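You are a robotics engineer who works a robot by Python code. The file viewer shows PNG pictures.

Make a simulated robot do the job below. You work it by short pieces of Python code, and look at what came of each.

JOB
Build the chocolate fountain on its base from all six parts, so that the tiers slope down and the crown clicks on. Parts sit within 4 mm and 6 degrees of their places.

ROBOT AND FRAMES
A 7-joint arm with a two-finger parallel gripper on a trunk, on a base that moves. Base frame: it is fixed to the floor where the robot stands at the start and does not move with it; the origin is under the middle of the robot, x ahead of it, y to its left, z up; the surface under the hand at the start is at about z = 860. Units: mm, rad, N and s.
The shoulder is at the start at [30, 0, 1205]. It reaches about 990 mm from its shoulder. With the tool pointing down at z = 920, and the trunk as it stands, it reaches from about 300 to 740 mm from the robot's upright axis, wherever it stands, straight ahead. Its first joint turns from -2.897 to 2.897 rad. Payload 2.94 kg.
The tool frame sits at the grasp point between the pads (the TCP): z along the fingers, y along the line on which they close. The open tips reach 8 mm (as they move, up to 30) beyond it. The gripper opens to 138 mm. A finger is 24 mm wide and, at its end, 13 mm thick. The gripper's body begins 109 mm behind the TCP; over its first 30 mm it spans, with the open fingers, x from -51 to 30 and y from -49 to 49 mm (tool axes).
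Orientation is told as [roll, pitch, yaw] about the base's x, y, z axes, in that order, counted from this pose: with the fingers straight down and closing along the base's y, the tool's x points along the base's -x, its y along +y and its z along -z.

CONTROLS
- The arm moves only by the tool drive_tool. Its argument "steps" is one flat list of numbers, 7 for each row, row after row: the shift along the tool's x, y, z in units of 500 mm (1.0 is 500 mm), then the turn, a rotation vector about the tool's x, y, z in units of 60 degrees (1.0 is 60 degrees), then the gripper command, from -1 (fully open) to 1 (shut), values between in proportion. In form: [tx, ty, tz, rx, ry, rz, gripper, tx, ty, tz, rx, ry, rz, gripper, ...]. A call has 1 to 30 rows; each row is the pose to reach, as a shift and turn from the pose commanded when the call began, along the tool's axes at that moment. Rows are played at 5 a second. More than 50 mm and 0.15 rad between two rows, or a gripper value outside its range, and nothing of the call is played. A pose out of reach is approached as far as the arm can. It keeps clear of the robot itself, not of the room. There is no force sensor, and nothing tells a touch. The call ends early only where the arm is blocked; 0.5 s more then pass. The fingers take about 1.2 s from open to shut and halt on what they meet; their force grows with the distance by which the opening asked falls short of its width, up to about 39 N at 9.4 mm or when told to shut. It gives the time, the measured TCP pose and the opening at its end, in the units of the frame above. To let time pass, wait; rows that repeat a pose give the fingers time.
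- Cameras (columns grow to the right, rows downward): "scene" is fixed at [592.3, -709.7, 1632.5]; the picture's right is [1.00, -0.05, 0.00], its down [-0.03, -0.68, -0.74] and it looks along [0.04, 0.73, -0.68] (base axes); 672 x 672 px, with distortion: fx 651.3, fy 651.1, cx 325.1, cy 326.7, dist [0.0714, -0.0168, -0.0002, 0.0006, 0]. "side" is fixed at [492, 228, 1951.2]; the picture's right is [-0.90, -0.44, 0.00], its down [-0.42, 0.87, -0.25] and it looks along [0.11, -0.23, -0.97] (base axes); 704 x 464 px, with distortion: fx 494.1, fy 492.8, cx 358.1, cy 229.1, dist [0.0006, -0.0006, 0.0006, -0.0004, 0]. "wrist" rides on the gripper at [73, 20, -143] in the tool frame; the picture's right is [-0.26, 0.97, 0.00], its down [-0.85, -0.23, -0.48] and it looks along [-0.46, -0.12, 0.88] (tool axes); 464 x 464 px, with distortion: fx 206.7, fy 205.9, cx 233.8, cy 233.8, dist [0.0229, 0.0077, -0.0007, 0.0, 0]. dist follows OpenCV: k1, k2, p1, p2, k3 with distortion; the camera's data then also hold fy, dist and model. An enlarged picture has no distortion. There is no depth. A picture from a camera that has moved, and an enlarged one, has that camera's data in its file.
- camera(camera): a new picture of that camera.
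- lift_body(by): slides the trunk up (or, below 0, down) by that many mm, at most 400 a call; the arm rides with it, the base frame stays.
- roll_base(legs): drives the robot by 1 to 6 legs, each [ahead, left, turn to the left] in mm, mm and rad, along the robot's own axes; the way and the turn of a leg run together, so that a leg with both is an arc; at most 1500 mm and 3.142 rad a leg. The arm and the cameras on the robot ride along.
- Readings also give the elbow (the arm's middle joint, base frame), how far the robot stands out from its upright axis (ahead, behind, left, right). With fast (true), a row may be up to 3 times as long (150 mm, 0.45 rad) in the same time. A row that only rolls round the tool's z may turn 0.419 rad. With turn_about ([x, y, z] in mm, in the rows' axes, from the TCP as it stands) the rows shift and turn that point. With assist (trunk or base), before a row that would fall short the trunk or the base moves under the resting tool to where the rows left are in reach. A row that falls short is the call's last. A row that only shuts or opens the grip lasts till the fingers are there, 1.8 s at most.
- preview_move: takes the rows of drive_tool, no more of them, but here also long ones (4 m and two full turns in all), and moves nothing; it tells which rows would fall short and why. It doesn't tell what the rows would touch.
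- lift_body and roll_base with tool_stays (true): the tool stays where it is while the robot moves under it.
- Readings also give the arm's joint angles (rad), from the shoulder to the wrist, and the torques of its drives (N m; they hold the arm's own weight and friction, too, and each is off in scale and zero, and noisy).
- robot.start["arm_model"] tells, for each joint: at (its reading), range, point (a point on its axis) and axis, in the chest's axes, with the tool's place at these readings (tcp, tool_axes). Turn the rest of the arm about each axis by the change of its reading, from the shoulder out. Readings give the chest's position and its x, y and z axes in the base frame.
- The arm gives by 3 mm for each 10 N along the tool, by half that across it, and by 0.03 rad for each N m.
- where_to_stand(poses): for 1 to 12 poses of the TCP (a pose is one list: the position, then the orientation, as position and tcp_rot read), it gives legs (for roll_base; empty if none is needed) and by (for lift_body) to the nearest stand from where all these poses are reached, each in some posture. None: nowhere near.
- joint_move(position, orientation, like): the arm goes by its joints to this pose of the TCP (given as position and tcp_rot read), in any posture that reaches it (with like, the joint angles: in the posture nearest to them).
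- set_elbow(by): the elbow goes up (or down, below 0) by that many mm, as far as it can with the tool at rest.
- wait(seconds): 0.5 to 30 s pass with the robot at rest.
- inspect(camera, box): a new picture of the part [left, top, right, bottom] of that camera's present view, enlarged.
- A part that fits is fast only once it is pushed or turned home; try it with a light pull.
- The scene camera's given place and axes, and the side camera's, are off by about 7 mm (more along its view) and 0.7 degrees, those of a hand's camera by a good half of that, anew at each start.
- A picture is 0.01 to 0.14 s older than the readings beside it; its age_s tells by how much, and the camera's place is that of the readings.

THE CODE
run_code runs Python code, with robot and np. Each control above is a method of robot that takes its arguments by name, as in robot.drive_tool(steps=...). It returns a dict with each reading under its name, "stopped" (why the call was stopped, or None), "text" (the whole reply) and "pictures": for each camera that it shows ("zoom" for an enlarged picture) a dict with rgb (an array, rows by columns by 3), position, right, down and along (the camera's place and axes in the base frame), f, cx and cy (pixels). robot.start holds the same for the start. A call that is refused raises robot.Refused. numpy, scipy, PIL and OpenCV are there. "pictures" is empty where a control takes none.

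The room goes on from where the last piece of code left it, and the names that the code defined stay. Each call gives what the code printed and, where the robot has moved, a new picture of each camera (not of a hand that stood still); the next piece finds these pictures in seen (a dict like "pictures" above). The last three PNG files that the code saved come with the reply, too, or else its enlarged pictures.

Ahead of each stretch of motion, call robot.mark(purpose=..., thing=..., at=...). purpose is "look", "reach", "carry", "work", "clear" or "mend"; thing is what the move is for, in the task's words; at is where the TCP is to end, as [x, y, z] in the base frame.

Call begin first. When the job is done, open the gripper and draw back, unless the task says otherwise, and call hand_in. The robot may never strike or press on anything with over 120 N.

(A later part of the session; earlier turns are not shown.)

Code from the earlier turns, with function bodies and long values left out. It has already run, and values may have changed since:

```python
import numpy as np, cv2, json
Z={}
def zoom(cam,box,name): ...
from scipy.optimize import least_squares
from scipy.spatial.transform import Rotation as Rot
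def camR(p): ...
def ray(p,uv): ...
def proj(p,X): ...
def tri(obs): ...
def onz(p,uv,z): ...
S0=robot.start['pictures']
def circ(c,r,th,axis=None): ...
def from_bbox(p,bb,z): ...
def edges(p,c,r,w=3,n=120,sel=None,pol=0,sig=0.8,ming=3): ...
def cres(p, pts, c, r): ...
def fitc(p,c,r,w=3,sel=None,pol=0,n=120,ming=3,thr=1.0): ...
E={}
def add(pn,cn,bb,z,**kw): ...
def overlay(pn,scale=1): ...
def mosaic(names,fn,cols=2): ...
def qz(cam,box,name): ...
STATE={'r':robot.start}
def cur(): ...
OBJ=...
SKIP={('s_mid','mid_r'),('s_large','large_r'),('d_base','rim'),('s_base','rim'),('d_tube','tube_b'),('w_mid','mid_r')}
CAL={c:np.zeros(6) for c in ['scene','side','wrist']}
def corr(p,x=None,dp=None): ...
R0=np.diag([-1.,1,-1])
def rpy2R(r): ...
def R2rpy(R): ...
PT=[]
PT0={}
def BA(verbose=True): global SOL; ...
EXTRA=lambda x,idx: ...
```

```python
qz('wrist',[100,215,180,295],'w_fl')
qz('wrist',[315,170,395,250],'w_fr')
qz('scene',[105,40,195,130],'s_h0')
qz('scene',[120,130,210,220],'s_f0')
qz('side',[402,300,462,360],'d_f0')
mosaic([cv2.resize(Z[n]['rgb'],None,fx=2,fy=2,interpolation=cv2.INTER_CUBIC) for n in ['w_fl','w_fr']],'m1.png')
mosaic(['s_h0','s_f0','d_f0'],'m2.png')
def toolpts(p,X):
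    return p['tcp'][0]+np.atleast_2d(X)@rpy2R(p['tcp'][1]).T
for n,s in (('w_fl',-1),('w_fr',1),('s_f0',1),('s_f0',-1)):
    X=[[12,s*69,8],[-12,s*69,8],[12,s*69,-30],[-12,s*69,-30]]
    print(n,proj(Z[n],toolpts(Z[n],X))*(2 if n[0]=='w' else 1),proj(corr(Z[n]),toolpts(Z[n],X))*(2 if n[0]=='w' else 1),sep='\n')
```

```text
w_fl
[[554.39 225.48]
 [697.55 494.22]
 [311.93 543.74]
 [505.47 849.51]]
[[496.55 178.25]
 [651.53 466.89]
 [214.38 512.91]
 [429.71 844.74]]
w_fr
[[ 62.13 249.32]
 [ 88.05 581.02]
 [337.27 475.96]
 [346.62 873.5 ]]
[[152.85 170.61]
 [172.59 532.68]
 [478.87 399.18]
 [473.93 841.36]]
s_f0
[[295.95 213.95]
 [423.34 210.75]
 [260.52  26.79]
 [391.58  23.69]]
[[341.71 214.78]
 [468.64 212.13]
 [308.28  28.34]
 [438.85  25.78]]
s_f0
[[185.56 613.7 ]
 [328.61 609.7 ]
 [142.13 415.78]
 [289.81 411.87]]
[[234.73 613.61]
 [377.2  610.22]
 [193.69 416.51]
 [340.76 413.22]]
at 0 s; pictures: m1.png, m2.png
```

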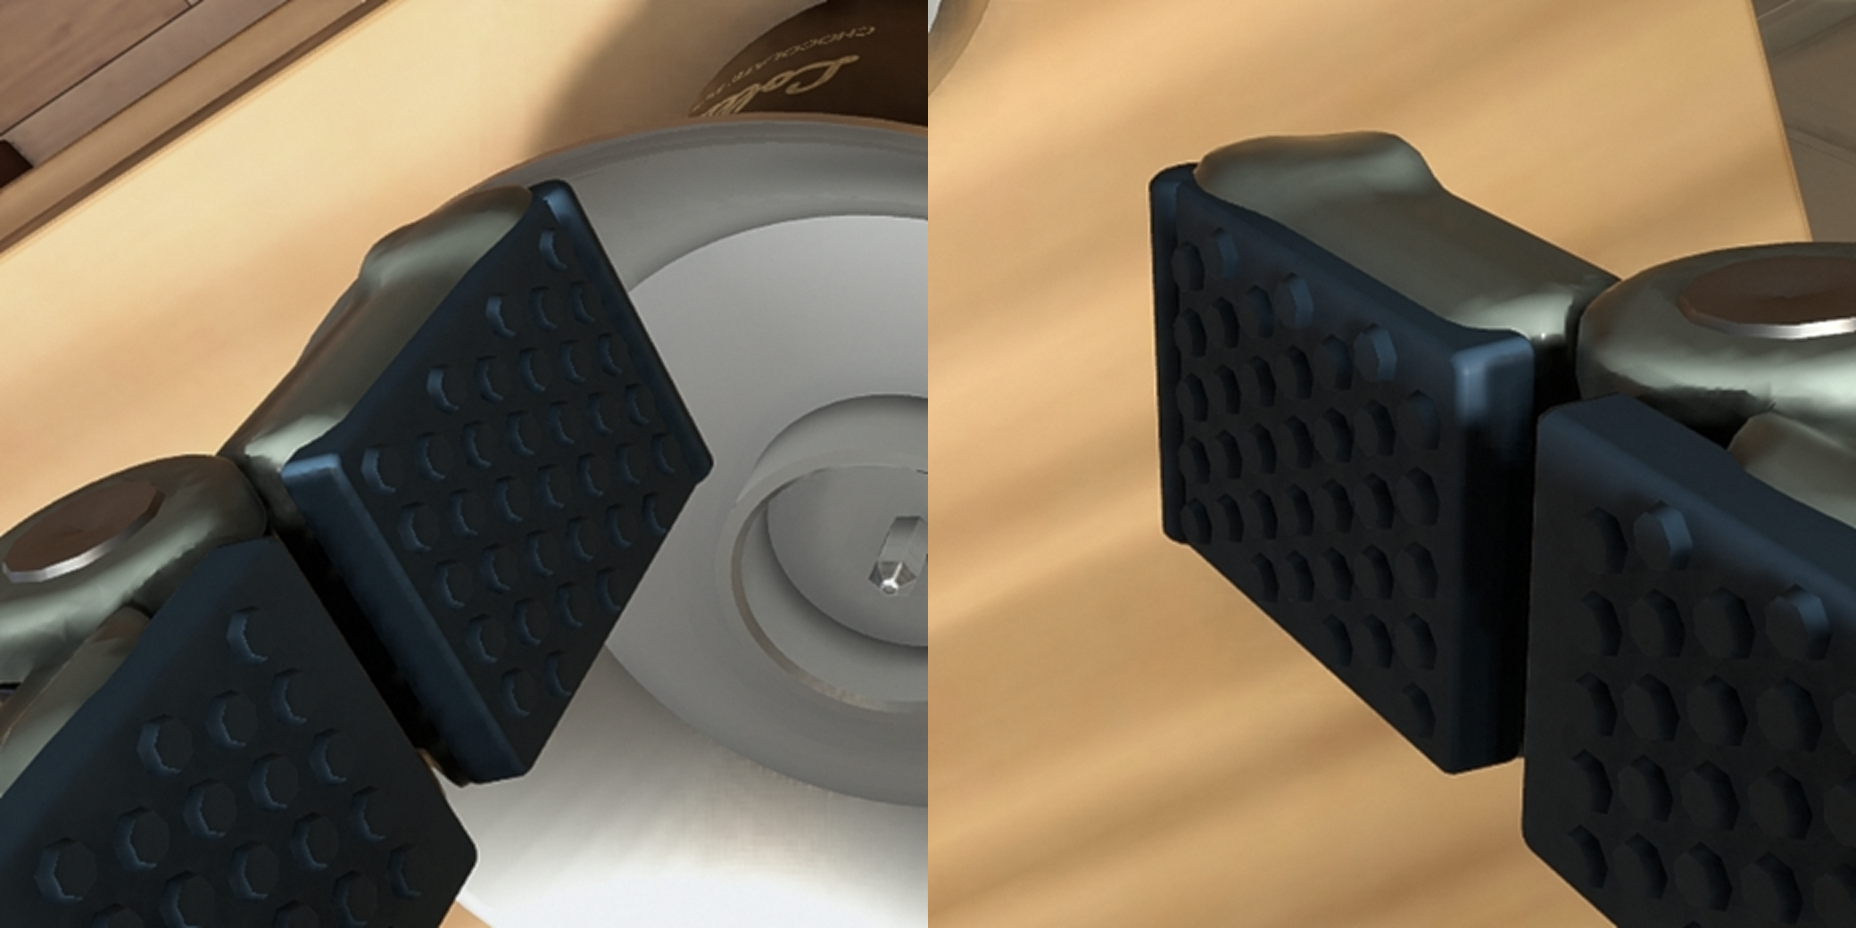

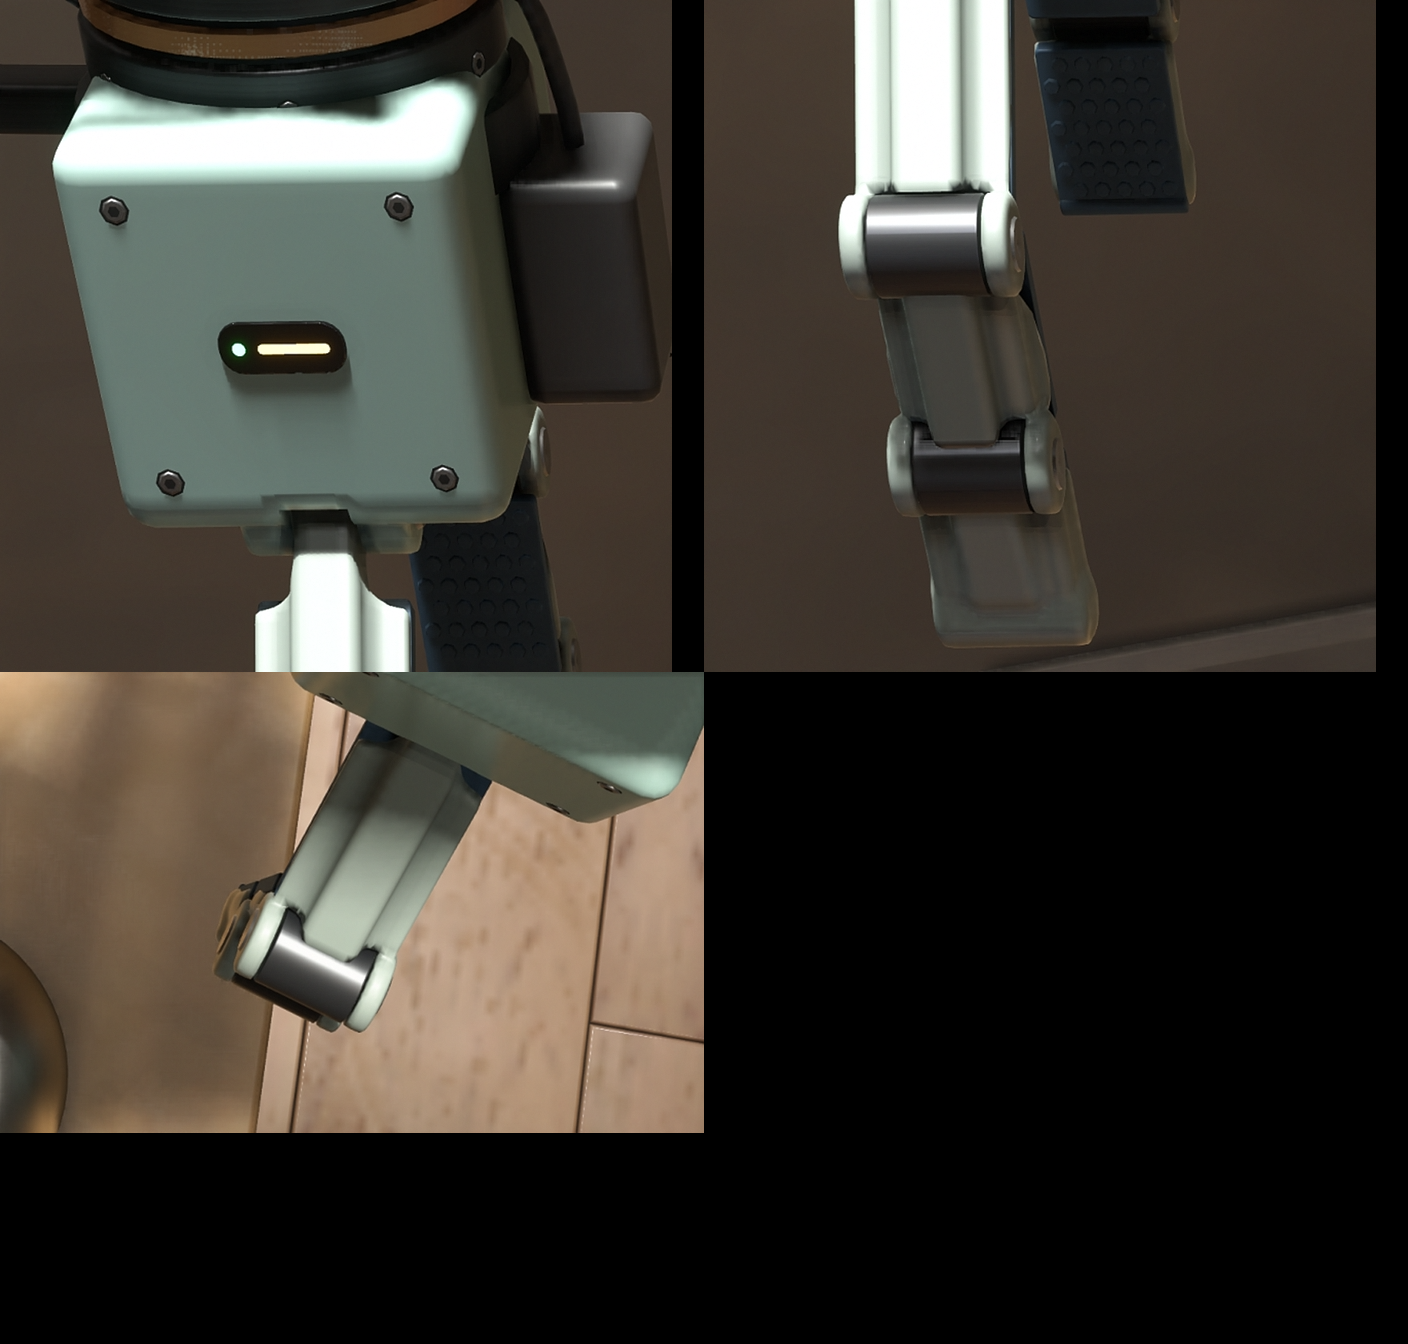

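```python
h=lambda u,v:np.array([(u+.5)/2-.5,(v+.5)/2-.5])
PT.clear()
for n,s,pts in (('w_fl',-1,[(568,181),(714,466),(337,456),(527,773)]),('w_fr',1,[(222,176),(236,540),(527,352),(522,773)])):
    for (nm,X),uv in zip([('tp',[12,s*69,8]),('tm',[-12,s*69,8]),('bp',[12,s*69,-26]),('bm',[-12,s*69,-26])],pts):
        PT0[nm+str(s)]=np.array(X,float);PT.append((n,nm+str(s),h(*uv),'tool'))
for nm,uv in zip(['tp1','tm1','bp1','bm1'],[(356,214),(484,212),(331,45),(463,42)]): PT.append(('s_f0',nm,np.array(uv,float),'tool'))
for nm,uv,X in zip(['sc1','sc2','sc3','sc4'],[(114,211),(398.5,207),(170.5,482.5),(444,478)],[[22,-40,-170],[-22,-40,-170],[22,-40,-115],[-22,-40,-115]]):
    PT0[nm]=np.array(X,float);PT.append(('s_h0',nm,np.array(uv,float),'tool'))
def EXTRA(x,idx):
    g=lambda n:x[idx['pt',n]];zz=lambda n:x[idx['zr',n]][0];rr=lambda n:x[idx['zr',n]][1]
    o=[]
    for a in 'tb':
        ref=g(a+'p1')
        o+=list((g(a+'m1')*[-1,1,1]-ref)/.25)+list((g(a+'p-1')*[1,-1,1]-ref)/.25)+list((g(a+'m-1')*[-1,-1,1]-ref)/.25)
        o+=[(ref[0]-12)/1,(ref[1]-69.3)/.7]
    o+=[(g('tp1')[2]-8)/1]
    o+=list((g('sc1')*[-1,1,1]-g('sc2'))/.05)+list((g('sc3')*[-1,1,1]-g('sc4'))/.05)+[(g('sc1')[1]-g('sc3')[1])/.3,(g('sc1')[0]-g('sc3')[0])/.1]
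    o+=[(zz('tube_o')-zz('st1')-165)/.2,(rr('large_r')-75)/.1,(rr('mid_r')-60)/.1,(rr('small_r')-45)/.1,(rr('crown_o')-28)/.05,(rr('st1')-26.5)/.05]
    return o
BA(2)
```

```text
('s_base', 'floor') mean 0.05 sd 0.14
('d_base', 'floor') mean -0.17 sd 0.17
('s_tube', 'tube_o') mean -0.12 sd 0.12
('d_tube', 'tube_o') mean -0.04 sd 0.13
('s_crown', 'crown_o') mean 0.02 sd 0.11
('d_crown', 'crown_o') mean -0.06 sd 0.13
('s_crown', 'crown_i') mean -0.03 sd 0.11
('d_crown', 'crown_i') mean 0.04 sd 0.16
('s_crown', 'crown_f') mean 0.05 sd 0.10
('d_crown', 'crown_f') mean -0.09 sd 0.13
('s_large', 'large_i') mean -0.09 sd 0.14
('d_large', 'large_i') mean 0.03 sd 0.25
('d_large', 'large_r') mean -0.12 sd 0.38
('s_mid', 'mid_i') mean -0.01 sd 0.20
('d_mid', 'mid_i') mean 0.02 sd 0.13
('d_mid', 'mid_r') mean 0.02 sd 0.12
('s_small', 'small_i') mean -0.07 sd 0.15
('d_small', 'small_i') mean 0.21 sd 0.16
('d_small', 'small_r') mean 0.06 sd 0.17
('s_small', 'small_r') mean -0.08 sd 0.35
('s_ring', 'ring_ch') mean -0.12 sd 0.25
('d_ring', 'ring_ch') mean 0.05 sd 0.19
('w_small', 'small_i') mean -0.06 sd 0.19
('w_small', 'small_r') mean -0.35 sd 0.32
('w_mid', 'mid_i') mean 0.10 sd 0.24
('w_large', 'large_i') mean 0.04 sd 0.13
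('w_base', 'floor') mean 0.07 sd 0.23
('d_tube', 'st3') mean 0.12 sd 0.14
('d_tube', 'st2') mean 0.08 sd 0.21
('d_tube', 'st1') mean 0.03 sd 0.13
('s_tube', 'st3') mean -0.08 sd 0.13
('s_tube', 'st2') mean -0.10 sd 0.13
('s_tube', 'st1') mean -0.06 sd 0.11
('s_tube', 'tube_b') mean 0.01 sd 0.14
w_fl tp-1 [-0.03 -0.11]
w_fl tm-1 [ 0.1  -0.05]
w_fl bp-1 [-0.11 -0.03]
w_fl bm-1 [0.07 0.12]
w_fr tp1 [-0.59 -0.8 ]
w_fr tm1 [-0.67 -1.46]
w_fr bp1 [0.45 0.53]
w_fr bm1 [0.42 1.01]
s_f0 tp1 [ 1.49 -2.29]
s_f0 tm1 [ 1.69 -2.95]
s_f0 bp1 [-0.53  5.09]
s_f0 bm1 [-2.63  5.46]
s_h0 sc1 [-0.03  0.23]
s_h0 sc2 [-0.08 -0.21]
s_h0 sc3 [0.04 0.16]
s_h0 sc4 [ 0.08 -0.18]
cost 134.5036075066323
('cam', 'scene') [ 0.38  0.55  4.51 -9.15 -0.18 -3.41] [0.58 1.16 1.07 1.34 0.99 1.14]
('cam', 'side') [-0.48  2.29 -1.13  6.12  0.4  -6.05] [0.36 0.52 1.5  0.52 0.6  1.24]
('cam', 'wrist') [ 2.99  3.61  6.16 -4.33  2.39  9.44] [0.97 1.27 1.05 0.23 0.49 0.88]
('xy', 'base') [575.78 -97.12] [0.52 0.48]
('zr', 'floor') z 948.72 D 137.94 [1.07 0.13]
('xy', 'tube') [616.97 340.72] [0.56 0.56]
('zr', 'tube_o') z 1093.55 D 32.02 [1.06 0.08]
('xy', 'crown') [ 650.03 -312.34] [0.79 0.63]
('zr', 'crown_o') z 898.43 D 56.00 [1.1  0.04]
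('zr', 'crown_i') z 898.45 D 51.89 [1.1  0.07]
('zr', 'crown_f') z 875.45 D 35.01 [1.1  0.07]
('xy', 'large') [ 853.2  -203.75] [0.75 0.81]
('zr', 'large_i') z 908.52 D 46.87 [1.09 0.08]
('zr', 'large_r') z 858.82 D 150.00 [1.11 0.09]
('xy', 'mid') [799.6 279.3] [0.59 0.74]
('zr', 'mid_i') z 904.51 D 39.89 [1.09 0.08]
('zr', 'mid_r') z 858.61 D 119.99 [1.11 0.08]
('xy', 'small') [462.63 201.95] [0.42 0.43]
('zr', 'small_i') z 900.48 D 32.90 [1.08 0.07]
('zr', 'small_r') z 858.52 D 90.01 [1.09 0.07]
('zr', 'ring_ch') z 966.51 D 57.08 [1.07 0.05]
('zr', 'st3') z 1038.54 D 39.01 [1.06 0.09]
('zr', 'st2') z 983.56 D 45.97 [1.07 0.09]
('zr', 'st1') z 928.58 D 53.00 [1.08 0.04]
('zr', 'tube_b') z 858.46 D 52.96 [1.12 0.21]
('dp', (np.float64(413.0), np.float64(77.4), np.float64(1185.3))) [-0.41  0.14  0.21  0.08  0.01 -0.02] [0.98 0.86 0.98 0.35 0.35 0.35]
('pt', 'tp-1') [ 11.87 -69.33   7.96] [0.17 0.2  0.98]
('pt', 'tm-1') [-12.01 -69.47   7.94] [0.17 0.2  0.98]
('pt', 'bp-1') [ 11.87 -70.43 -24.37] [0.17 0.22 1.  ]
('pt', 'bm-1') [-11.81 -70.65 -24.34] [0.19 0.21 0.99]
('pt', 'tp1') [12.01 69.33  8.01] [0.11 0.16 0.95]
('pt', 'tm1') [-12.26  69.26   7.97] [0.15 0.17 0.97]
('pt', 'bp1') [ 12.    70.59 -24.42] [0.11 0.17 0.98]
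('pt', 'bm1') [-11.97  70.84 -24.32] [0.15 0.19 0.99]
('pt', 'sc1') [  20.96  -48.41 -163.99] [0.07 0.93 1.09]
('pt', 'sc2') [ -20.96  -48.41 -163.98] [0.07 0.93 1.09]
('pt', 'sc3') [  20.95  -48.45 -122.12] [0.07 0.9  1.1 ]
('pt', 'sc4') [ -20.95  -48.45 -122.11] [0.07 0.9  1.1 ]
at 0 s; pictures: none, as the robot has not moved
```

```python
C=lambda n:corr(Z[n])
print('auger top',tri([(C('s_augt'),(362,111)),(C('d_auger'),(226,108.5))]))
A=tri([(C('s_augt'),(362,111)),(C('d_auger'),(226,108.5))])[0]
def zon(p,uv,xy):
    d=ray(p,uv)[0];o=p['position'];t=((np.array(xy)-o[:2])@d[:2])/(d[:2]@d[:2]);X=o+t*d;return X
def mmpx(p,X): return ((np.array(X)-p['position'])@p['along'])/p['f']
for nm,pn,uv,w in (('cap bottom','s_augt',(338,285),88),('cap sh','s_augt',(360,130),90),('sleeve top','s_augb',(313,355),92),('sleeve bot','s_augb',(303,442),92)):
    X=zon(C(pn),uv,A[:2]);print(nm,X,w*mmpx(C(pn),X))
print('block corner',tri([(C('s_augb'),(12,357)),(C('d_auger'),(472,384))]))
B=SOL['xy','base']
print('pin top',tri([(C('s_ring'),(332.5,297)),(C('d_ring'),(354.5,214))]))
hexs=[(297,320),(305,293),(340,289),(368,305),(361,332),(326,339)]
X=zon(C('s_ring'),np.mean(hexs,0),B);print('hex shoulder',X)
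H=onz(C('s_ring'),hexs,X[2]);d=H[:,:2]-H[:,:2].mean(0);print(np.linalg.norm(d,axis=1),np.degrees(np.arctan2(d[:,1],d[:,0]))%60)
# table outline
print(onz(corr(dict(S0['side'],cam='side')),[(408,434),(467,0),(158,389),(260,0)],858.6))
# flight outer radius from the top view
print('flight', onz(C('d_auger'),[(250,178),(309,160),(280,201)],1065)-A)
print('tube bore', mmpx(C('d_tube'),[617,340,1093])*np.array([337-239,334-243]))
```

```text
auger top (array([ 797.64,  127.46, 1128.34]), array([0., 0.]))
cap bottom [ 797.75  127.43 1101.67] 11.839569486460482
cap sh [ 797.75  127.43 1125.5 ] 11.910161632786812
sleeve top [797.84 127.41 888.64] 14.249716689421286
sleeve bot [798.19 127.32 870.57] 14.403602175556061
block corner (array([754.8 , 150.74, 869.14]), array([0.8, 0.8]))
pin top (array([575.78, -97.18, 965.72]), array([0.2, 0.2]))
hex shoulder [575.95 -97.12 962.75]
[4.56 4.89 4.1  4.53 4.79 4.41] [12.42 14.17 16.48 14.55 15.8  18.01]
[[ 328.26  320.26  858.6 ]
 [ 629.55 -712.82  858.6 ]
 [ 841.27  471.03  858.6 ]
 [1116.86 -476.41  858.6 ]]
flight [[  5.15   9.26 -63.34]
 [ -9.08  -4.35 -63.34]
 [ -7.39  11.67 -63.34]]
tube bore [28.47 26.43]
at 0 s; pictures: none, as the robot has not moved
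```

```python
from scipy.spatial.transform import Slerp
def RR(tilt,yaw): return rpy2R([0,-np.radians(tilt),np.radians(yaw)])
CMD={'p':np.array([413.3,77.2,1185.1]),'R':rpy2R([0,0,0]),'o':138.}
def g_of(o): return float(np.clip(1-2*o/138,-1,1))
def plan(wps,acc=14,start=None):
    """wps: dicts p,R,o,v (mm/row),b (blend radius at this point). returns list of (p,R,o)"""
    st=start or CMD
    P=[np.array(st['p'],float)];Rs=[st['R']];O=[st['o']];V=[];Bl=[0]
    for w in wps:
        P.append(np.array(w.get('p',P[-1]),float));Rs.append(w.get('R',Rs[-1]));O.append(w.get('o',O[-1]));V.append(w.get('v',42));Bl.append(w.get('b',0))
    n=len(P);rot=Rot.from_matrix(np.array(Rs));ref=rot[0]
    rv=(rot*ref.inv()).as_rotvec()
    X=np.c_[np.array(P),rv*320,np.array(O)*1e-3]
    L=[max(np.linalg.norm(X[i+1,:3]-X[i,:3]),np.linalg.norm(X[i+1,3:6]-X[i,3:6]),1e-3) for i in range(n-1)]
    D=[];VV=[];prev=X[0]
    for i in range(1,n):
        b=0 if i==n-1 else Bl[i]
        fa=min(b/L[i-1],.5 if i>1 else .9);a=X[i]+(X[i-1]-X[i])*fa
        m=max(2,int(L[i-1]*4))
        for t in np.linspace(0,1,m,endpoint=False): D.append(prev+(a-prev)*t);VV.append(V[i-1])
        prev=a
        if b>0:
            c=X[i]+(X[i+1]-X[i])*min(b/L[i],.5)
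            for t in np.linspace(0,1,int(b*6)+4,endpoint=False):
                D.append((1-t)**2*a+2*t*(1-t)*X[i]+t*t*c);VV.append(V[i-1]*(1-t)+V[i]*t)
            prev=c
    D.append(X[-1]);VV.append(V[-1]);D=np.array(D);v=np.array(VV,float)
    d=np.diff(D,axis=0);ds=np.maximum(np.maximum(np.linalg.norm(d[:,:3],axis=1),np.linalg.norm(d[:,3:6],axis=1)),1e-6)
    v[0]=v[-1]=0
    for i in range(1,len(v)): v[i]=min(v[i],np.sqrt(v[i-1]**2+2*acc*ds[i-1]))
    for i in range(len(v)-2,-1,-1): v[i]=min(v[i],np.sqrt(v[i+1]**2+2*acc*ds[i]))
    T=np.r_[0,np.cumsum(2*ds/np.maximum(v[1:]+v[:-1],1e-3))]
    N=max(1,int(np.ceil(T[-1]-.05)));tt=np.linspace(0,T[-1],N+1)[1:]
    Y=np.stack([np.interp(tt,T,D[:,k]) for k in range(7)],1)
    return [(y[:3],(Rot.from_rotvec(y[3:6]/320)*ref).as_matrix(),y[6]*1e3) for y in Y]
def rows(path):
    out=[]
    for p,R,o in path:
        out+=list(CMD['R'].T@(p-CMD['p'])/500)+list(Rot.from_matrix(CMD['R'].T@R).as_rotvec()/np.radians(60))+[g_of(o)]
    return [float(x) for x in out]
def preview(path):
    if len(path)>30: path=[path[int(i)] for i in np.linspace(0,len(path)-1,30)]
    r=robot.preview_move(steps=rows(path));print(r['text']);return r
LOG=[]
def report(r):
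    STATE['r']=r;p,a=cur();LOG.append(r)
    print('t',r['clock'],'pos',p,'err',p-CMD['p'],'rot err mrad',1e3*Rot.from_matrix(rpy2R(a)@CMD['R'].T).as_rotvec(),'open',r['opening'],'stopped',r['stopped'])
    print('  q',r['joint angles'],'tau',r['joint torques'],'elbow',r['elbow'],'trunk',r['trunk travel left (down, up)'])
def run(path):
    while path:
        part,path=path[:30],path[30:]
        r=robot.drive_tool(steps=rows(part))
        CMD['p'],CMD['R'],CMD['o']=part[-1]
        report(r)
        if r['stopped']: print(r['text']);break
    return r
def grip(o): return [(CMD['p'].copy(),CMD['R'].copy(),o)]
def fw(yaw): return np.array([np.cos(np.radians(yaw)),np.sin(np.radians(yaw)),0])
TZ=858.6
tube_xy=SOL['xy','tube']
Rt=RR(40,27)
tube_g=np.r_[tube_xy,1068]-Rt[:,2]*14
tube_pre=tube_g-Rt[:,2]*65
path=plan([dict(p=tube_pre,R=Rt,o=75)])
print(len(path),tube_g,tube_pre)
Bxy=SOL['xy','base']
Rb=RR(40,-8)
chk=path+plan([dict(p=tube_g),dict(p=tube_g+[0,0,135]),dict(p=np.r_[Bxy,1205]-Rb[:,2]*14,R=Rb),dict(p=np.r_[Bxy,1158]-Rb[:,2]*14)],start=dict(p=tube_pre,R=Rt,o=75))
preview(chk)
Ra=RR(30,9);Ra2=RR(30,-9)
chk=[(np.array([790,127,1140.]),Ra,40),(np.array([790,127,1180.]),Ra,40),(np.array([567,-96,1470.]),Ra2,40),(np.array([567,-96,1220.]),Ra2,40),(np.array([567,-96,1220.]),RR(30,25),40),(np.array([567,-96,1220.]),RR(30,-45),40)]
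preview(chk)
```

```text
10 [ 608.96  336.64 1078.72] [ 571.73  317.67 1128.52]
every row is in reach
every row is in reach
at 0 s; pictures: scene, wrist, side
```

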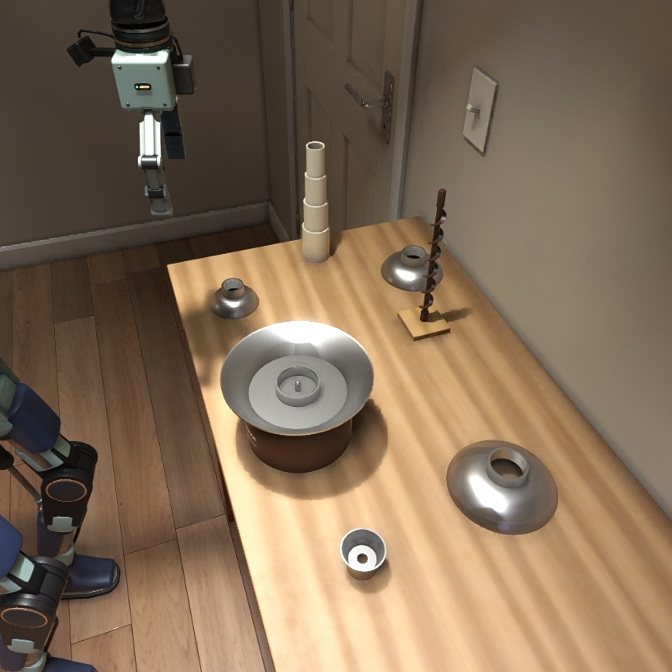

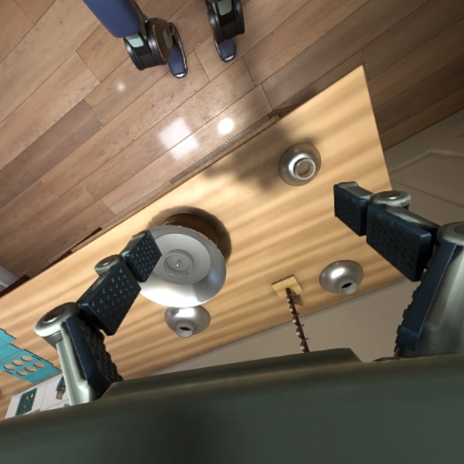

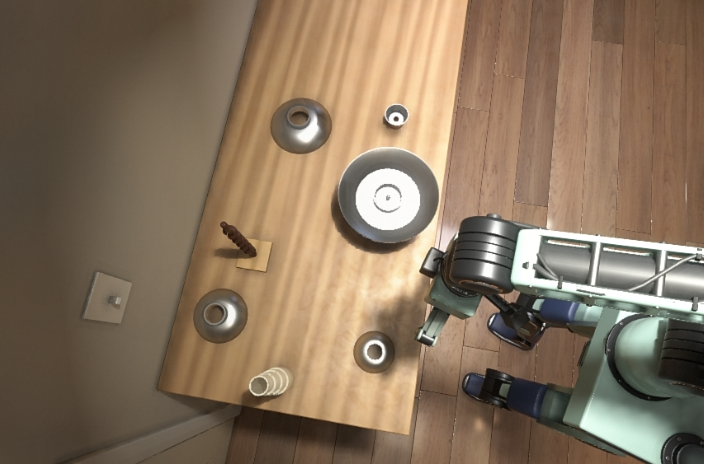

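```python
robot.mark(purpose='reach',thing='tower tube',at=[float(x) for x in tube_pre])
r=run(path)
def zat(cam,X,half,name):
    """enlarged picture around a 3D point; half in px of the full view"""
    p=dict(STATE['r']['pictures'].get(cam) or robot.camera(camera=cam)['pictures'][cam],cam=cam)
    u=proj(corr(p),X)[0];H,W=p['rgb'].shape[:2]
    u=np.clip(u,half,[W-half,H-half])
    return qz(cam,[u[0]-half,u[1]-half,u[0]+half,u[1]+half],name)
def T2W(X): p,a=cur();return p+np.array(X,float)@rpy2R(a).T
zat('scene',T2W([0,-48,-143]),45,'s_h1')
zat('wrist',np.r_[tube_xy,1060],70,'w1_tube')
zat('wrist',np.r_[tube_xy,930],50,'w1_tubeb')
zat('wrist',np.r_[SOL['xy','mid'],880],40,'w1_mid')
mosaic(['s_h1','w1_tube','w1_tubeb','w1_mid'],'m1.png')
```

```text
t 2.9 pos [ 570.5  318.5 1128.9] err [-1.23  0.83  0.38] rot err mrad [2.9  2.75 3.97] open 75.0 stopped None
  q [-0.475, 0.363, 0.093, 1.887, -0.389, 0.211, 0.429] tau [-0.05, -15.99, -0.03, -7.68, -0.02, -1.02, -0.19] elbow [173.4, 75.3, 1524.9] trunk [-425.0, 29.0]
at 3 s; pictures: scene, wrist, side, m1.png
```

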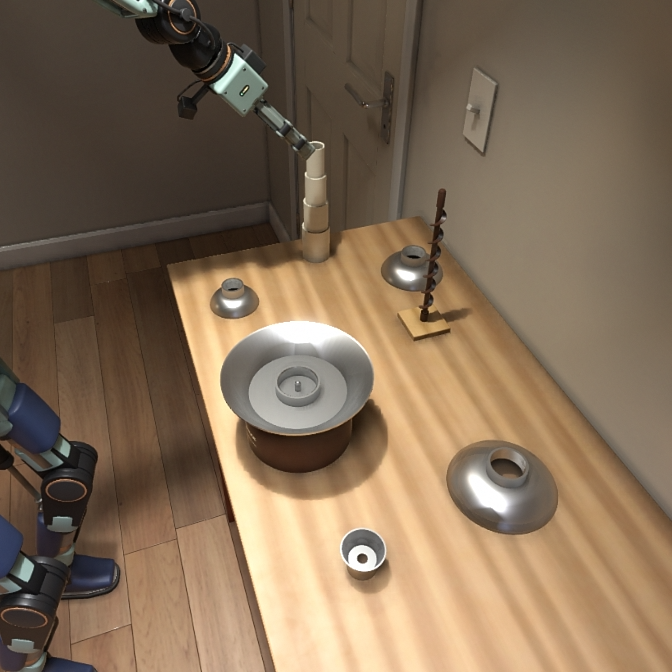

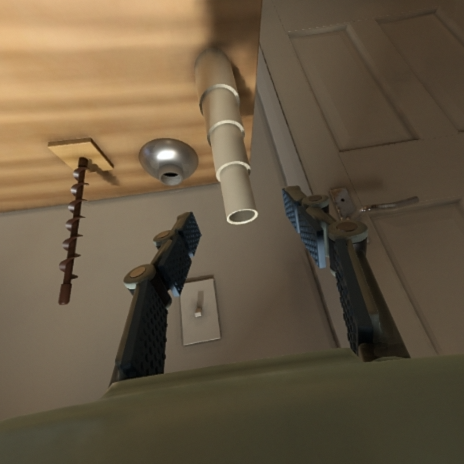

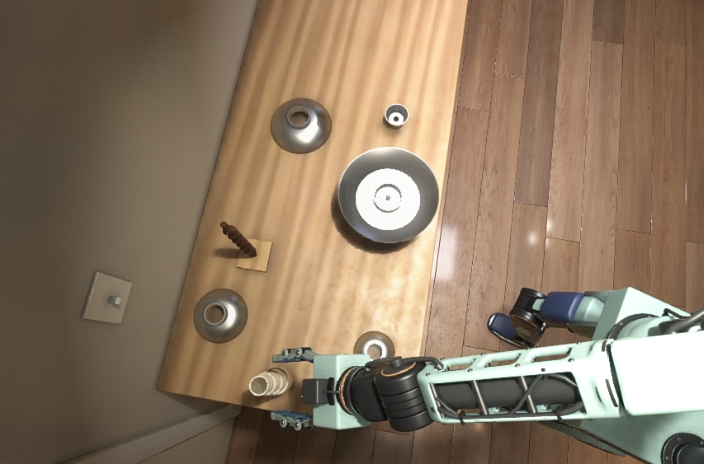

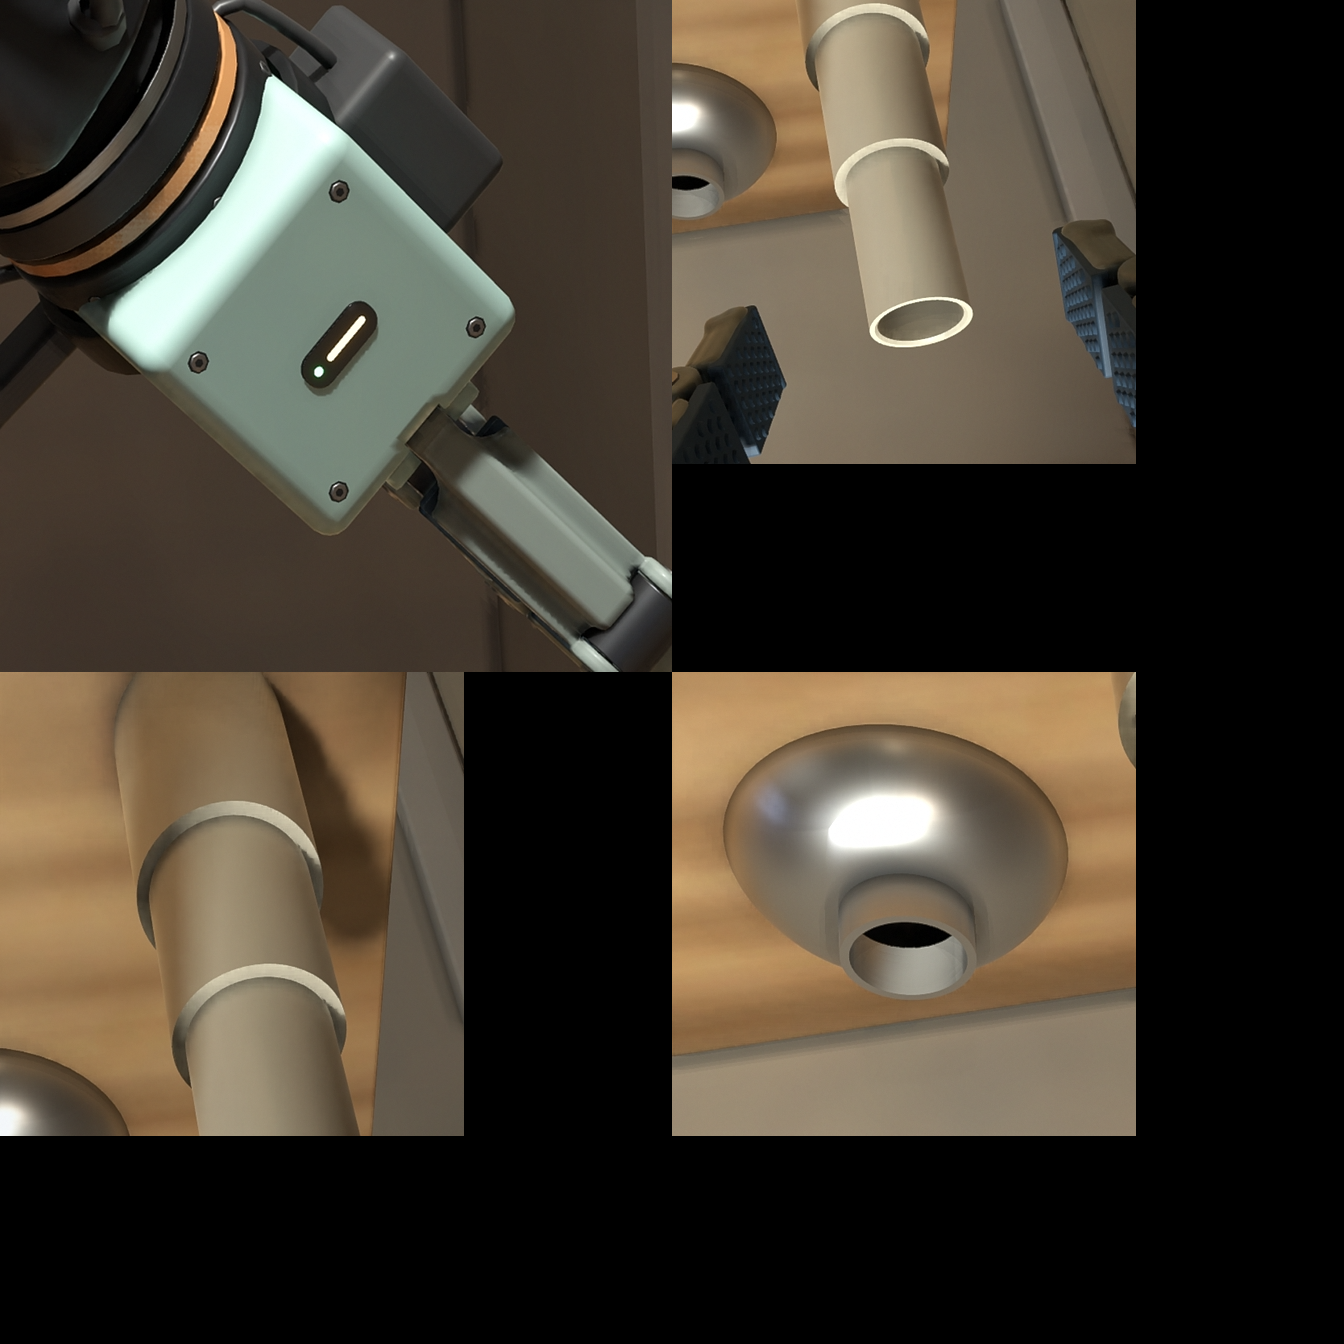

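```python
def addm(pn,cn,**kw):
    p=C(pn);z,r=SOL['zr',cn];c0=np.r_[SOL['xy',OBJ[cn]],z]
    c,r2,pts,sd,n=fitc(p,c0,r,**kw)
    E[(pn,cn)]=dict(pts=pts,c=c,r=r2);print(pn,cn,'shift',c-c0,'dD %.2f'%(2*(r2-r)),'sd %.2f'%sd,len(pts),n)
def screw(pn,uv,R=9):
    img=Z[pn]['rgb'].astype(float).mean(2);uv=np.array(uv,float)
    for it in range(4):
        x0,y0=np.round(uv).astype(int);S=int(R*2.4)
        w=img[y0-S:y0+S+1,x0-S:x0+S+1];yy,xx=np.mgrid[y0-S:y0+S+1,x0-S:x0+S+1]
        d=np.hypot(xx-uv[0],yy-uv[1]);bg=np.median(w[(d>R*1.9)&(d<R*2.3)])
        m=((abs(w-bg)>.25*bg)&(d<R*1.9)).astype(np.uint8)
        pts=cv2.findNonZero(m);hull=cv2.convexHull(pts);M=cv2.moments(hull)
        uv=np.array([M['m10']/M['m00']+x0-S,M['m01']/M['m00']+y0-S])
    return uv
def addscrews(pn,guess=None):
    for i,nm in enumerate(['sc1','sc2','sc3','sc4']):
        u=proj(C(pn),toolpts(Z[pn],SOL['pt',nm]))[0]
        v=screw(pn,u if guess is None else guess[i]);print(nm,u,v,v-u)
        PT.append((pn,nm,v,'tool'))
addscrews('s_h1',[(198,362),(339,191),(339,491),(476,327)])
addm('w1_tube','tube_o',pol=-1,w=6)
addm('w1_tube','st3',pol=-1,w=5,sel=[(180,360)])
addm('w1_tubeb','st2',pol=-1,w=5,sel=[(200,340)])
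addm('w1_tubeb','st1',pol=-1,w=5,sel=[(200,340)])
addm('w1_mid','mid_i',w=4,ming=2)
BA(1)
mosaic(['w1_tube','w1_tubeb','w1_mid'],'m1.png')
```

```text
sc1 [200.17 356.05] [197.89 362.01] [-2.28  5.96]
sc2 [340.87 185.05] [338.61 191.04] [-2.26  5.99]
sc3 [340.06 485.29] [338.28 491.33] [-1.78  6.04]
sc4 [477.01 320.82] [475.49 326.88] [-1.52  6.06]
w1_tube tube_o shift [2.46 0.37 0.  ] dD 0.51 sd 0.10 120 120
w1_tube st3 shift [1.49 0.03 0.  ] dD 0.49 sd 0.13 54 54
w1_tubeb st2 shift [ 0.93 -0.12  0.  ] dD 0.36 sd 0.08 44 44
w1_tubeb st1 shift [ 0.6  -0.17  0.  ] dD 0.33 sd 0.12 32 32
w1_mid mid_i shift [ 1.1  -0.15  0.  ] dD 0.06 sd 0.18 111 118
cost 145.902127924075
('cam', 'scene') [ 0.75  1.02  4.94 -8.68 -1.34 -3.72] [0.53 0.83 0.78 1.05 0.83 0.91]
('cam', 'side') [-0.53  2.49 -0.49  6.41 -0.11 -6.43] [0.35 0.44 1.06 0.47 0.48 0.84]
('cam', 'wrist') [ 3.28  4.14  6.72 -4.22  2.61  9.2 ] [0.74 1.04 0.79 0.19 0.34 0.58]
('xy', 'base') [575.88 -97.3 ] [0.47 0.39]
('zr', 'floor') z 950.06 D 137.84 [0.79 0.12]
('xy', 'tube') [616.76 340.22] [0.41 0.36]
('zr', 'tube_o') z 1094.66 D 32.01 [0.72 0.07]
('xy', 'crown') [ 650.21 -312.3 ] [0.66 0.54]
('zr', 'crown_o') z 899.83 D 55.98 [0.83 0.04]
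('zr', 'crown_i') z 899.85 D 51.85 [0.83 0.07]
('zr', 'crown_f') z 876.85 D 34.99 [0.84 0.07]
('xy', 'large') [ 853.17 -203.68] [0.65 0.58]
('zr', 'large_i') z 909.92 D 46.84 [0.81 0.08]
('zr', 'large_r') z 860.22 D 149.96 [0.85 0.09]
('xy', 'mid') [799.3  278.96] [0.48 0.46]
('zr', 'mid_i') z 905.74 D 39.86 [0.79 0.07]
('zr', 'mid_r') z 859.92 D 119.95 [0.83 0.08]
('xy', 'small') [462.63 201.44] [0.34 0.33]
('zr', 'small_i') z 901.78 D 32.87 [0.79 0.07]
('zr', 'small_r') z 859.84 D 89.96 [0.81 0.06]
('zr', 'ring_ch') z 967.85 D 57.04 [0.78 0.05]
('zr', 'st3') z 1039.70 D 39.03 [0.74 0.07]
('zr', 'st2') z 984.71 D 45.99 [0.76 0.07]
('zr', 'st1') z 929.76 D 53.02 [0.77 0.04]
('zr', 'tube_b') z 859.72 D 52.93 [0.83 0.21]
('dp', (np.float64(413.0), np.float64(77.4), np.float64(1185.3))) [-0.11  0.21  0.56  0.14 -0.26  0.59] [0.8  0.69 0.78 0.32 0.32 0.4 ]
('dp', (np.float64(570.5), np.float64(318.5), np.float64(1128.9))) [ 0.32 -1.07 -0.9  -0.06  0.28 -0.66] [0.63 0.67 0.84 0.32 0.33 0.4 ]
('pt', 'tp-1') [ 11.79 -69.25   7.44] [0.15 0.19 0.72]
('pt', 'tm-1') [-12.05 -69.38   7.4 ] [0.17 0.19 0.72]
('pt', 'bp-1') [ 11.79 -70.35 -24.86] [0.15 0.21 0.72]
('pt', 'bm-1') [-11.86 -70.55 -24.84] [0.17 0.2  0.71]
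('pt', 'tp1') [11.99 69.24  7.52] [0.11 0.15 0.69]
('pt', 'tm1') [-12.26  69.17   7.49] [0.15 0.16 0.71]
('pt', 'bp1') [ 11.98  70.51 -24.88] [0.1  0.16 0.69]
('pt', 'bm1') [-11.96  70.77 -24.77] [0.15 0.18 0.7 ]
('pt', 'sc1') [  20.97  -48.03 -164.3 ] [0.06 0.64 0.74]
('pt', 'sc2') [ -20.97  -48.03 -164.29] [0.06 0.64 0.74]
('pt', 'sc3') [  20.96  -48.15 -122.42] [0.06 0.63 0.76]
('pt', 'sc4') [ -20.95  -48.16 -122.41] [0.06 0.63 0.76]
at 3 s; pictures: m1.png
```

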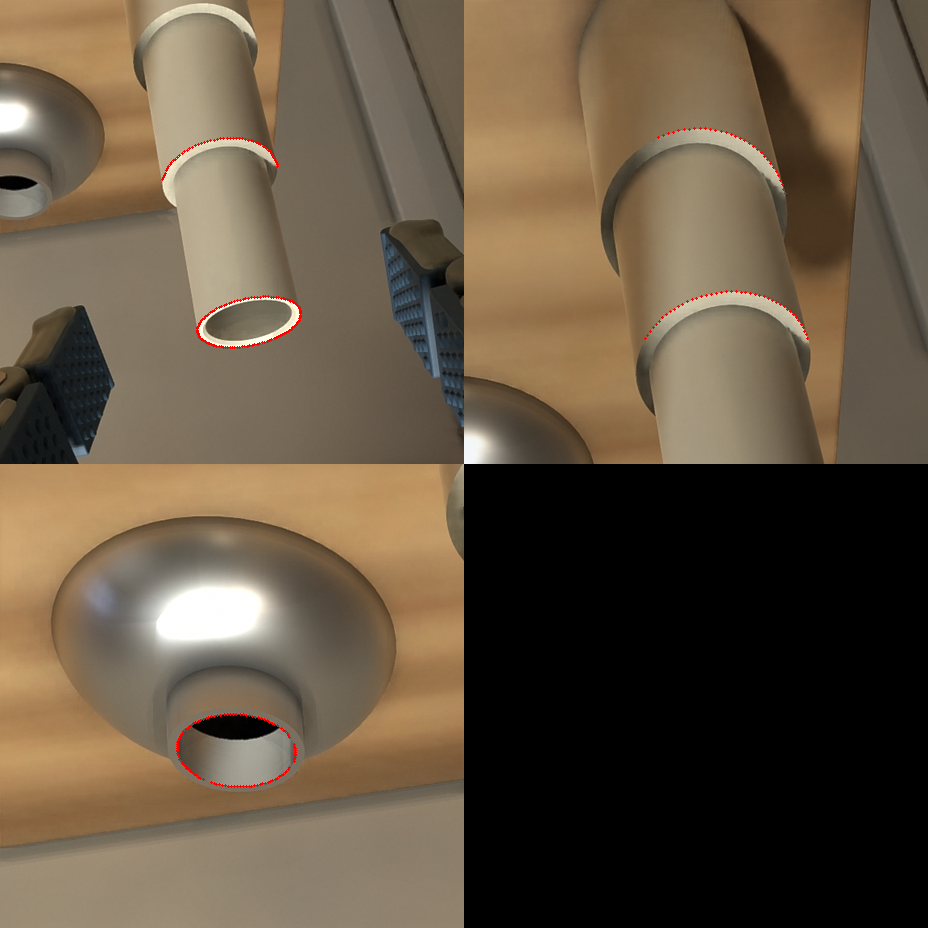

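```python
TZ=859.9
def perr():
    p,a=cur();return p-CMD['p'],Rot.from_matrix(rpy2R(a)@CMD['R'].T).as_rotvec()
tube_xy=SOL['xy','tube'].copy()
tube_g=np.r_[tube_xy,1069]-Rt[:,2]*14
ep,er=perr()
robot.mark(purpose='reach',thing='tower tube',at=[float(x) for x in tube_g])
r=run(plan([dict(p=tube_g-ep*.8,R=Rot.from_rotvec(-er*.8).as_matrix()@Rt,o=55,v=25)],acc=10))
e=cur()[0]-tube_g;print('miss in tool axes',Rt.T@e)
if abs((Rt.T@e)[1])<1.2:
    r=run(grip(0))
zat('wrist',np.r_[tube_xy,1060],80,'w2_tube')
zat('scene',np.r_[tube_xy,985],75,'s2_tube')
mosaic(['w2_tube','s2_tube'],'m1.png')
```

```text
t 4.4 pos [ 608.3  335.4 1079.4] err [-1.43 -0.07 -0.02] rot err mrad [1.13 2.86 0.29] open 54.9 stopped None
  q [-0.527, 0.534, 0.021, 1.775, -0.414, 0.148, 0.461] tau [-0.89, -18.49, -0.88, -7.82, -0.15, -1.15, -0.07] elbow [212.7, 105.0, 1495.8] trunk [-425.0, 29.0]
miss in tool axes [ 0.76 -0.45 -0.22]
t 5.4 pos [ 608.3  335.5 1079.6] err [-1.43  0.03  0.18] rot err mrad [ 1.8  -0.16  2.65] open 32.3 stopped None
  q [-0.529, 0.532, 0.019, 1.777, -0.414, 0.147, 0.461] tau [-0.44, -17.8, -0.45, -7.58, -0.05, -1.0, -0.15] elbow [212.7, 105.0, 1495.8] trunk [-425.0, 29.0]
at 5 s; pictures: scene, wrist, side, m1.png
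```

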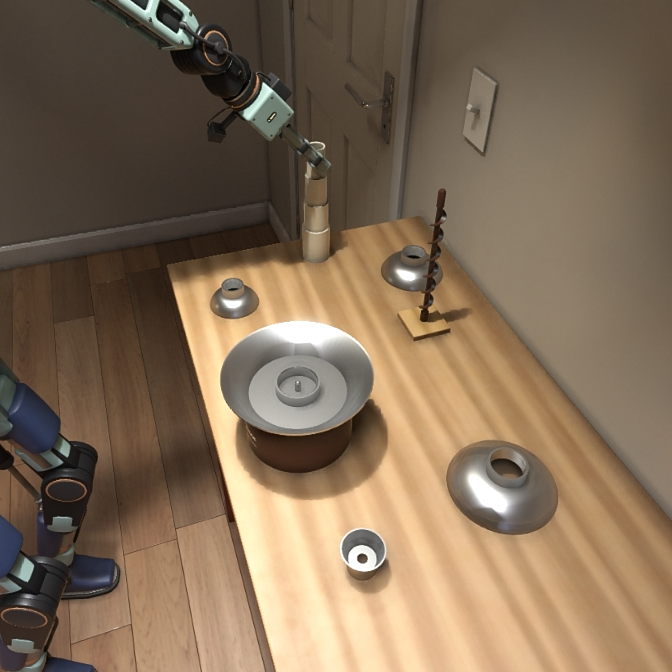

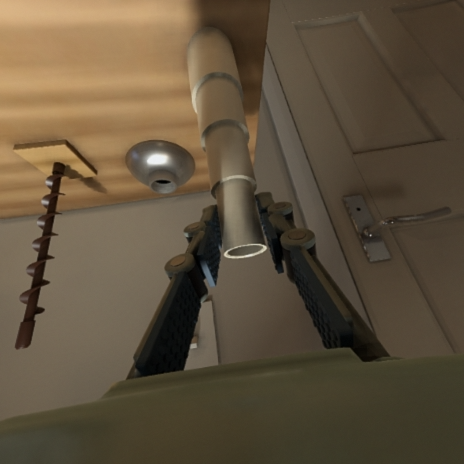

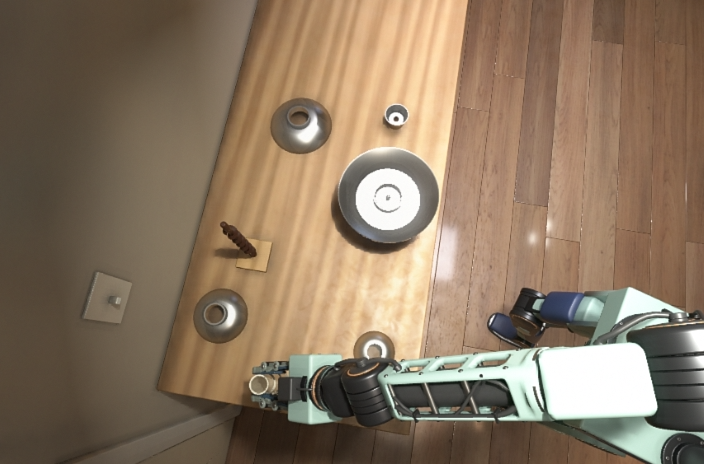

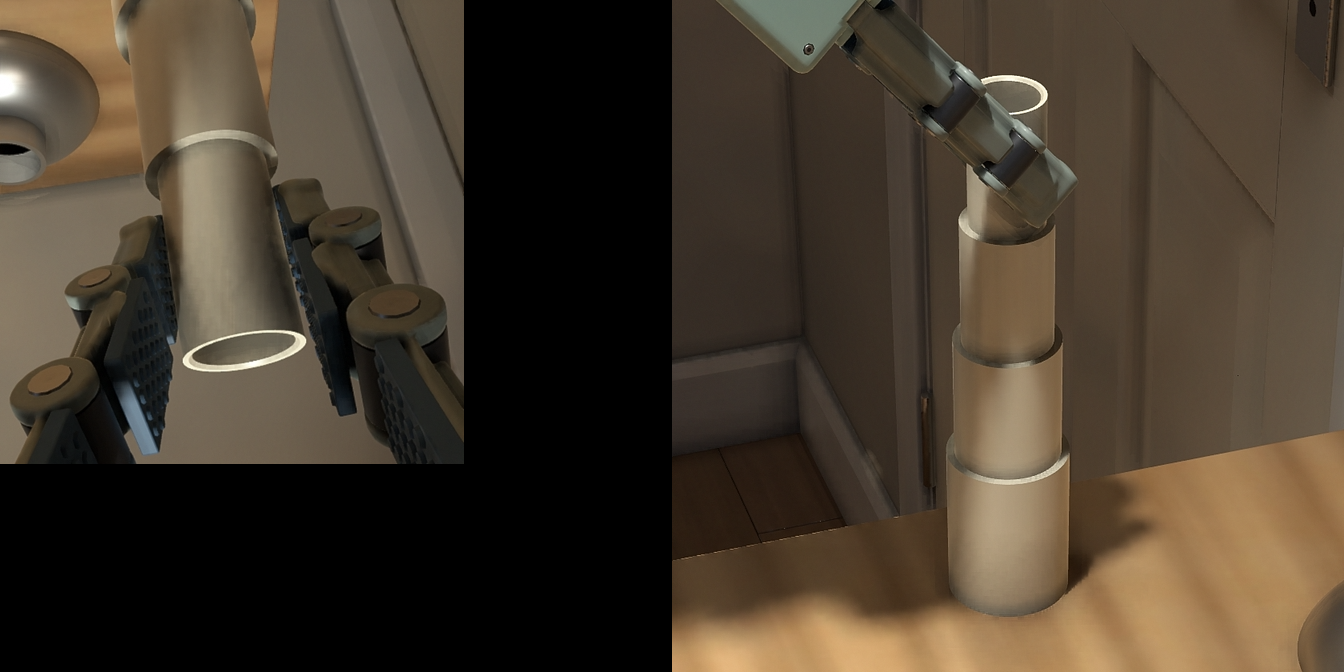

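```python
p,a=cur();Rm=rpy2R(a)
held_b=Rm.T@(np.r_[tube_xy,TZ]-p)
ep,er=perr()
Bxy=SOL['xy','base'].copy()
Rz=lambda d:Rot.from_euler('z',d,degrees=True).as_matrix()
Rb=Rz(-35)@CMD['R']
hov=np.r_[Bxy,976]-Rz(-35)@Rm@held_b-ep
p0=CMD['p'].copy()
path=plan([dict(p=p0+[0,0,70],b=50,v=35),dict(p=np.r_[(p0[:2]*.7+hov[:2]*.3),p0[2]+155],R=Rz(-11)@CMD['R'],b=60),dict(p=hov+[0,0,40],R=Rb,b=30),dict(p=hov,v=18)],acc=12)
print(len(path))
for q,R,o in path:
    b=q+R@held_b;print(np.round(b),round(np.linalg.norm(b[:2]-Bxy)),end=' | ')
robot.mark(purpose='carry',thing='tower tube',at=[float(x) for x in hov])
r=run(path)
zat('scene',np.r_[Bxy,1000],55,'s3_b')
zat('scene',np.r_[Bxy,1140],70,'s3_t')
zat('side',np.r_[Bxy,1080],45,'d3')
zat('wrist',np.r_[Bxy,1000],45,'w3_b')
zat('scene',T2W([0,-48,-143]),50,'s_h3')
mosaic(['s3_b','s3_t','d3','w3_b'],'m1.png')
```

```text
17
[618. 340. 866.] 439 | [618. 340. 883.] 439 | [618. 335. 912.] 434 | [616. 314. 944.] 413 | [613. 280. 968.] 380 | [610. 245. 990.] 344 | [ 606.  206. 1006.] 305 | [ 602.  165. 1014.] 264 | [ 598.  123. 1015.] 222 | [ 594.   82. 1015.] 180 | [ 590.   40. 1015.] 138 | [ 586.   -2. 1015.] 96 | [ 582.  -44. 1016.] 54 | [ 579.  -81. 1014.] 16 | [577. -98. 998.] 1 | [577. -98. 982.] 1 | [577. -98. 976.] 1 | t 9.2 pos [ 568.2  -97.4 1195.7] err [ 0.53 -1.05  0.18] rot err mrad [ 2.14 -1.27  0.16] open 32.3 stopped None
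  q [0.113, 0.063, -0.086, 2.072, 0.127, 0.307, -0.161] tau [-0.72, -12.07, -0.48, -9.69, -0.01, -1.4, -0.08] elbow [85.7, -10.1, 1560.9] trunk [-425.0, 29.0]
at 9 s; pictures: scene, wrist, side, m1.png
```

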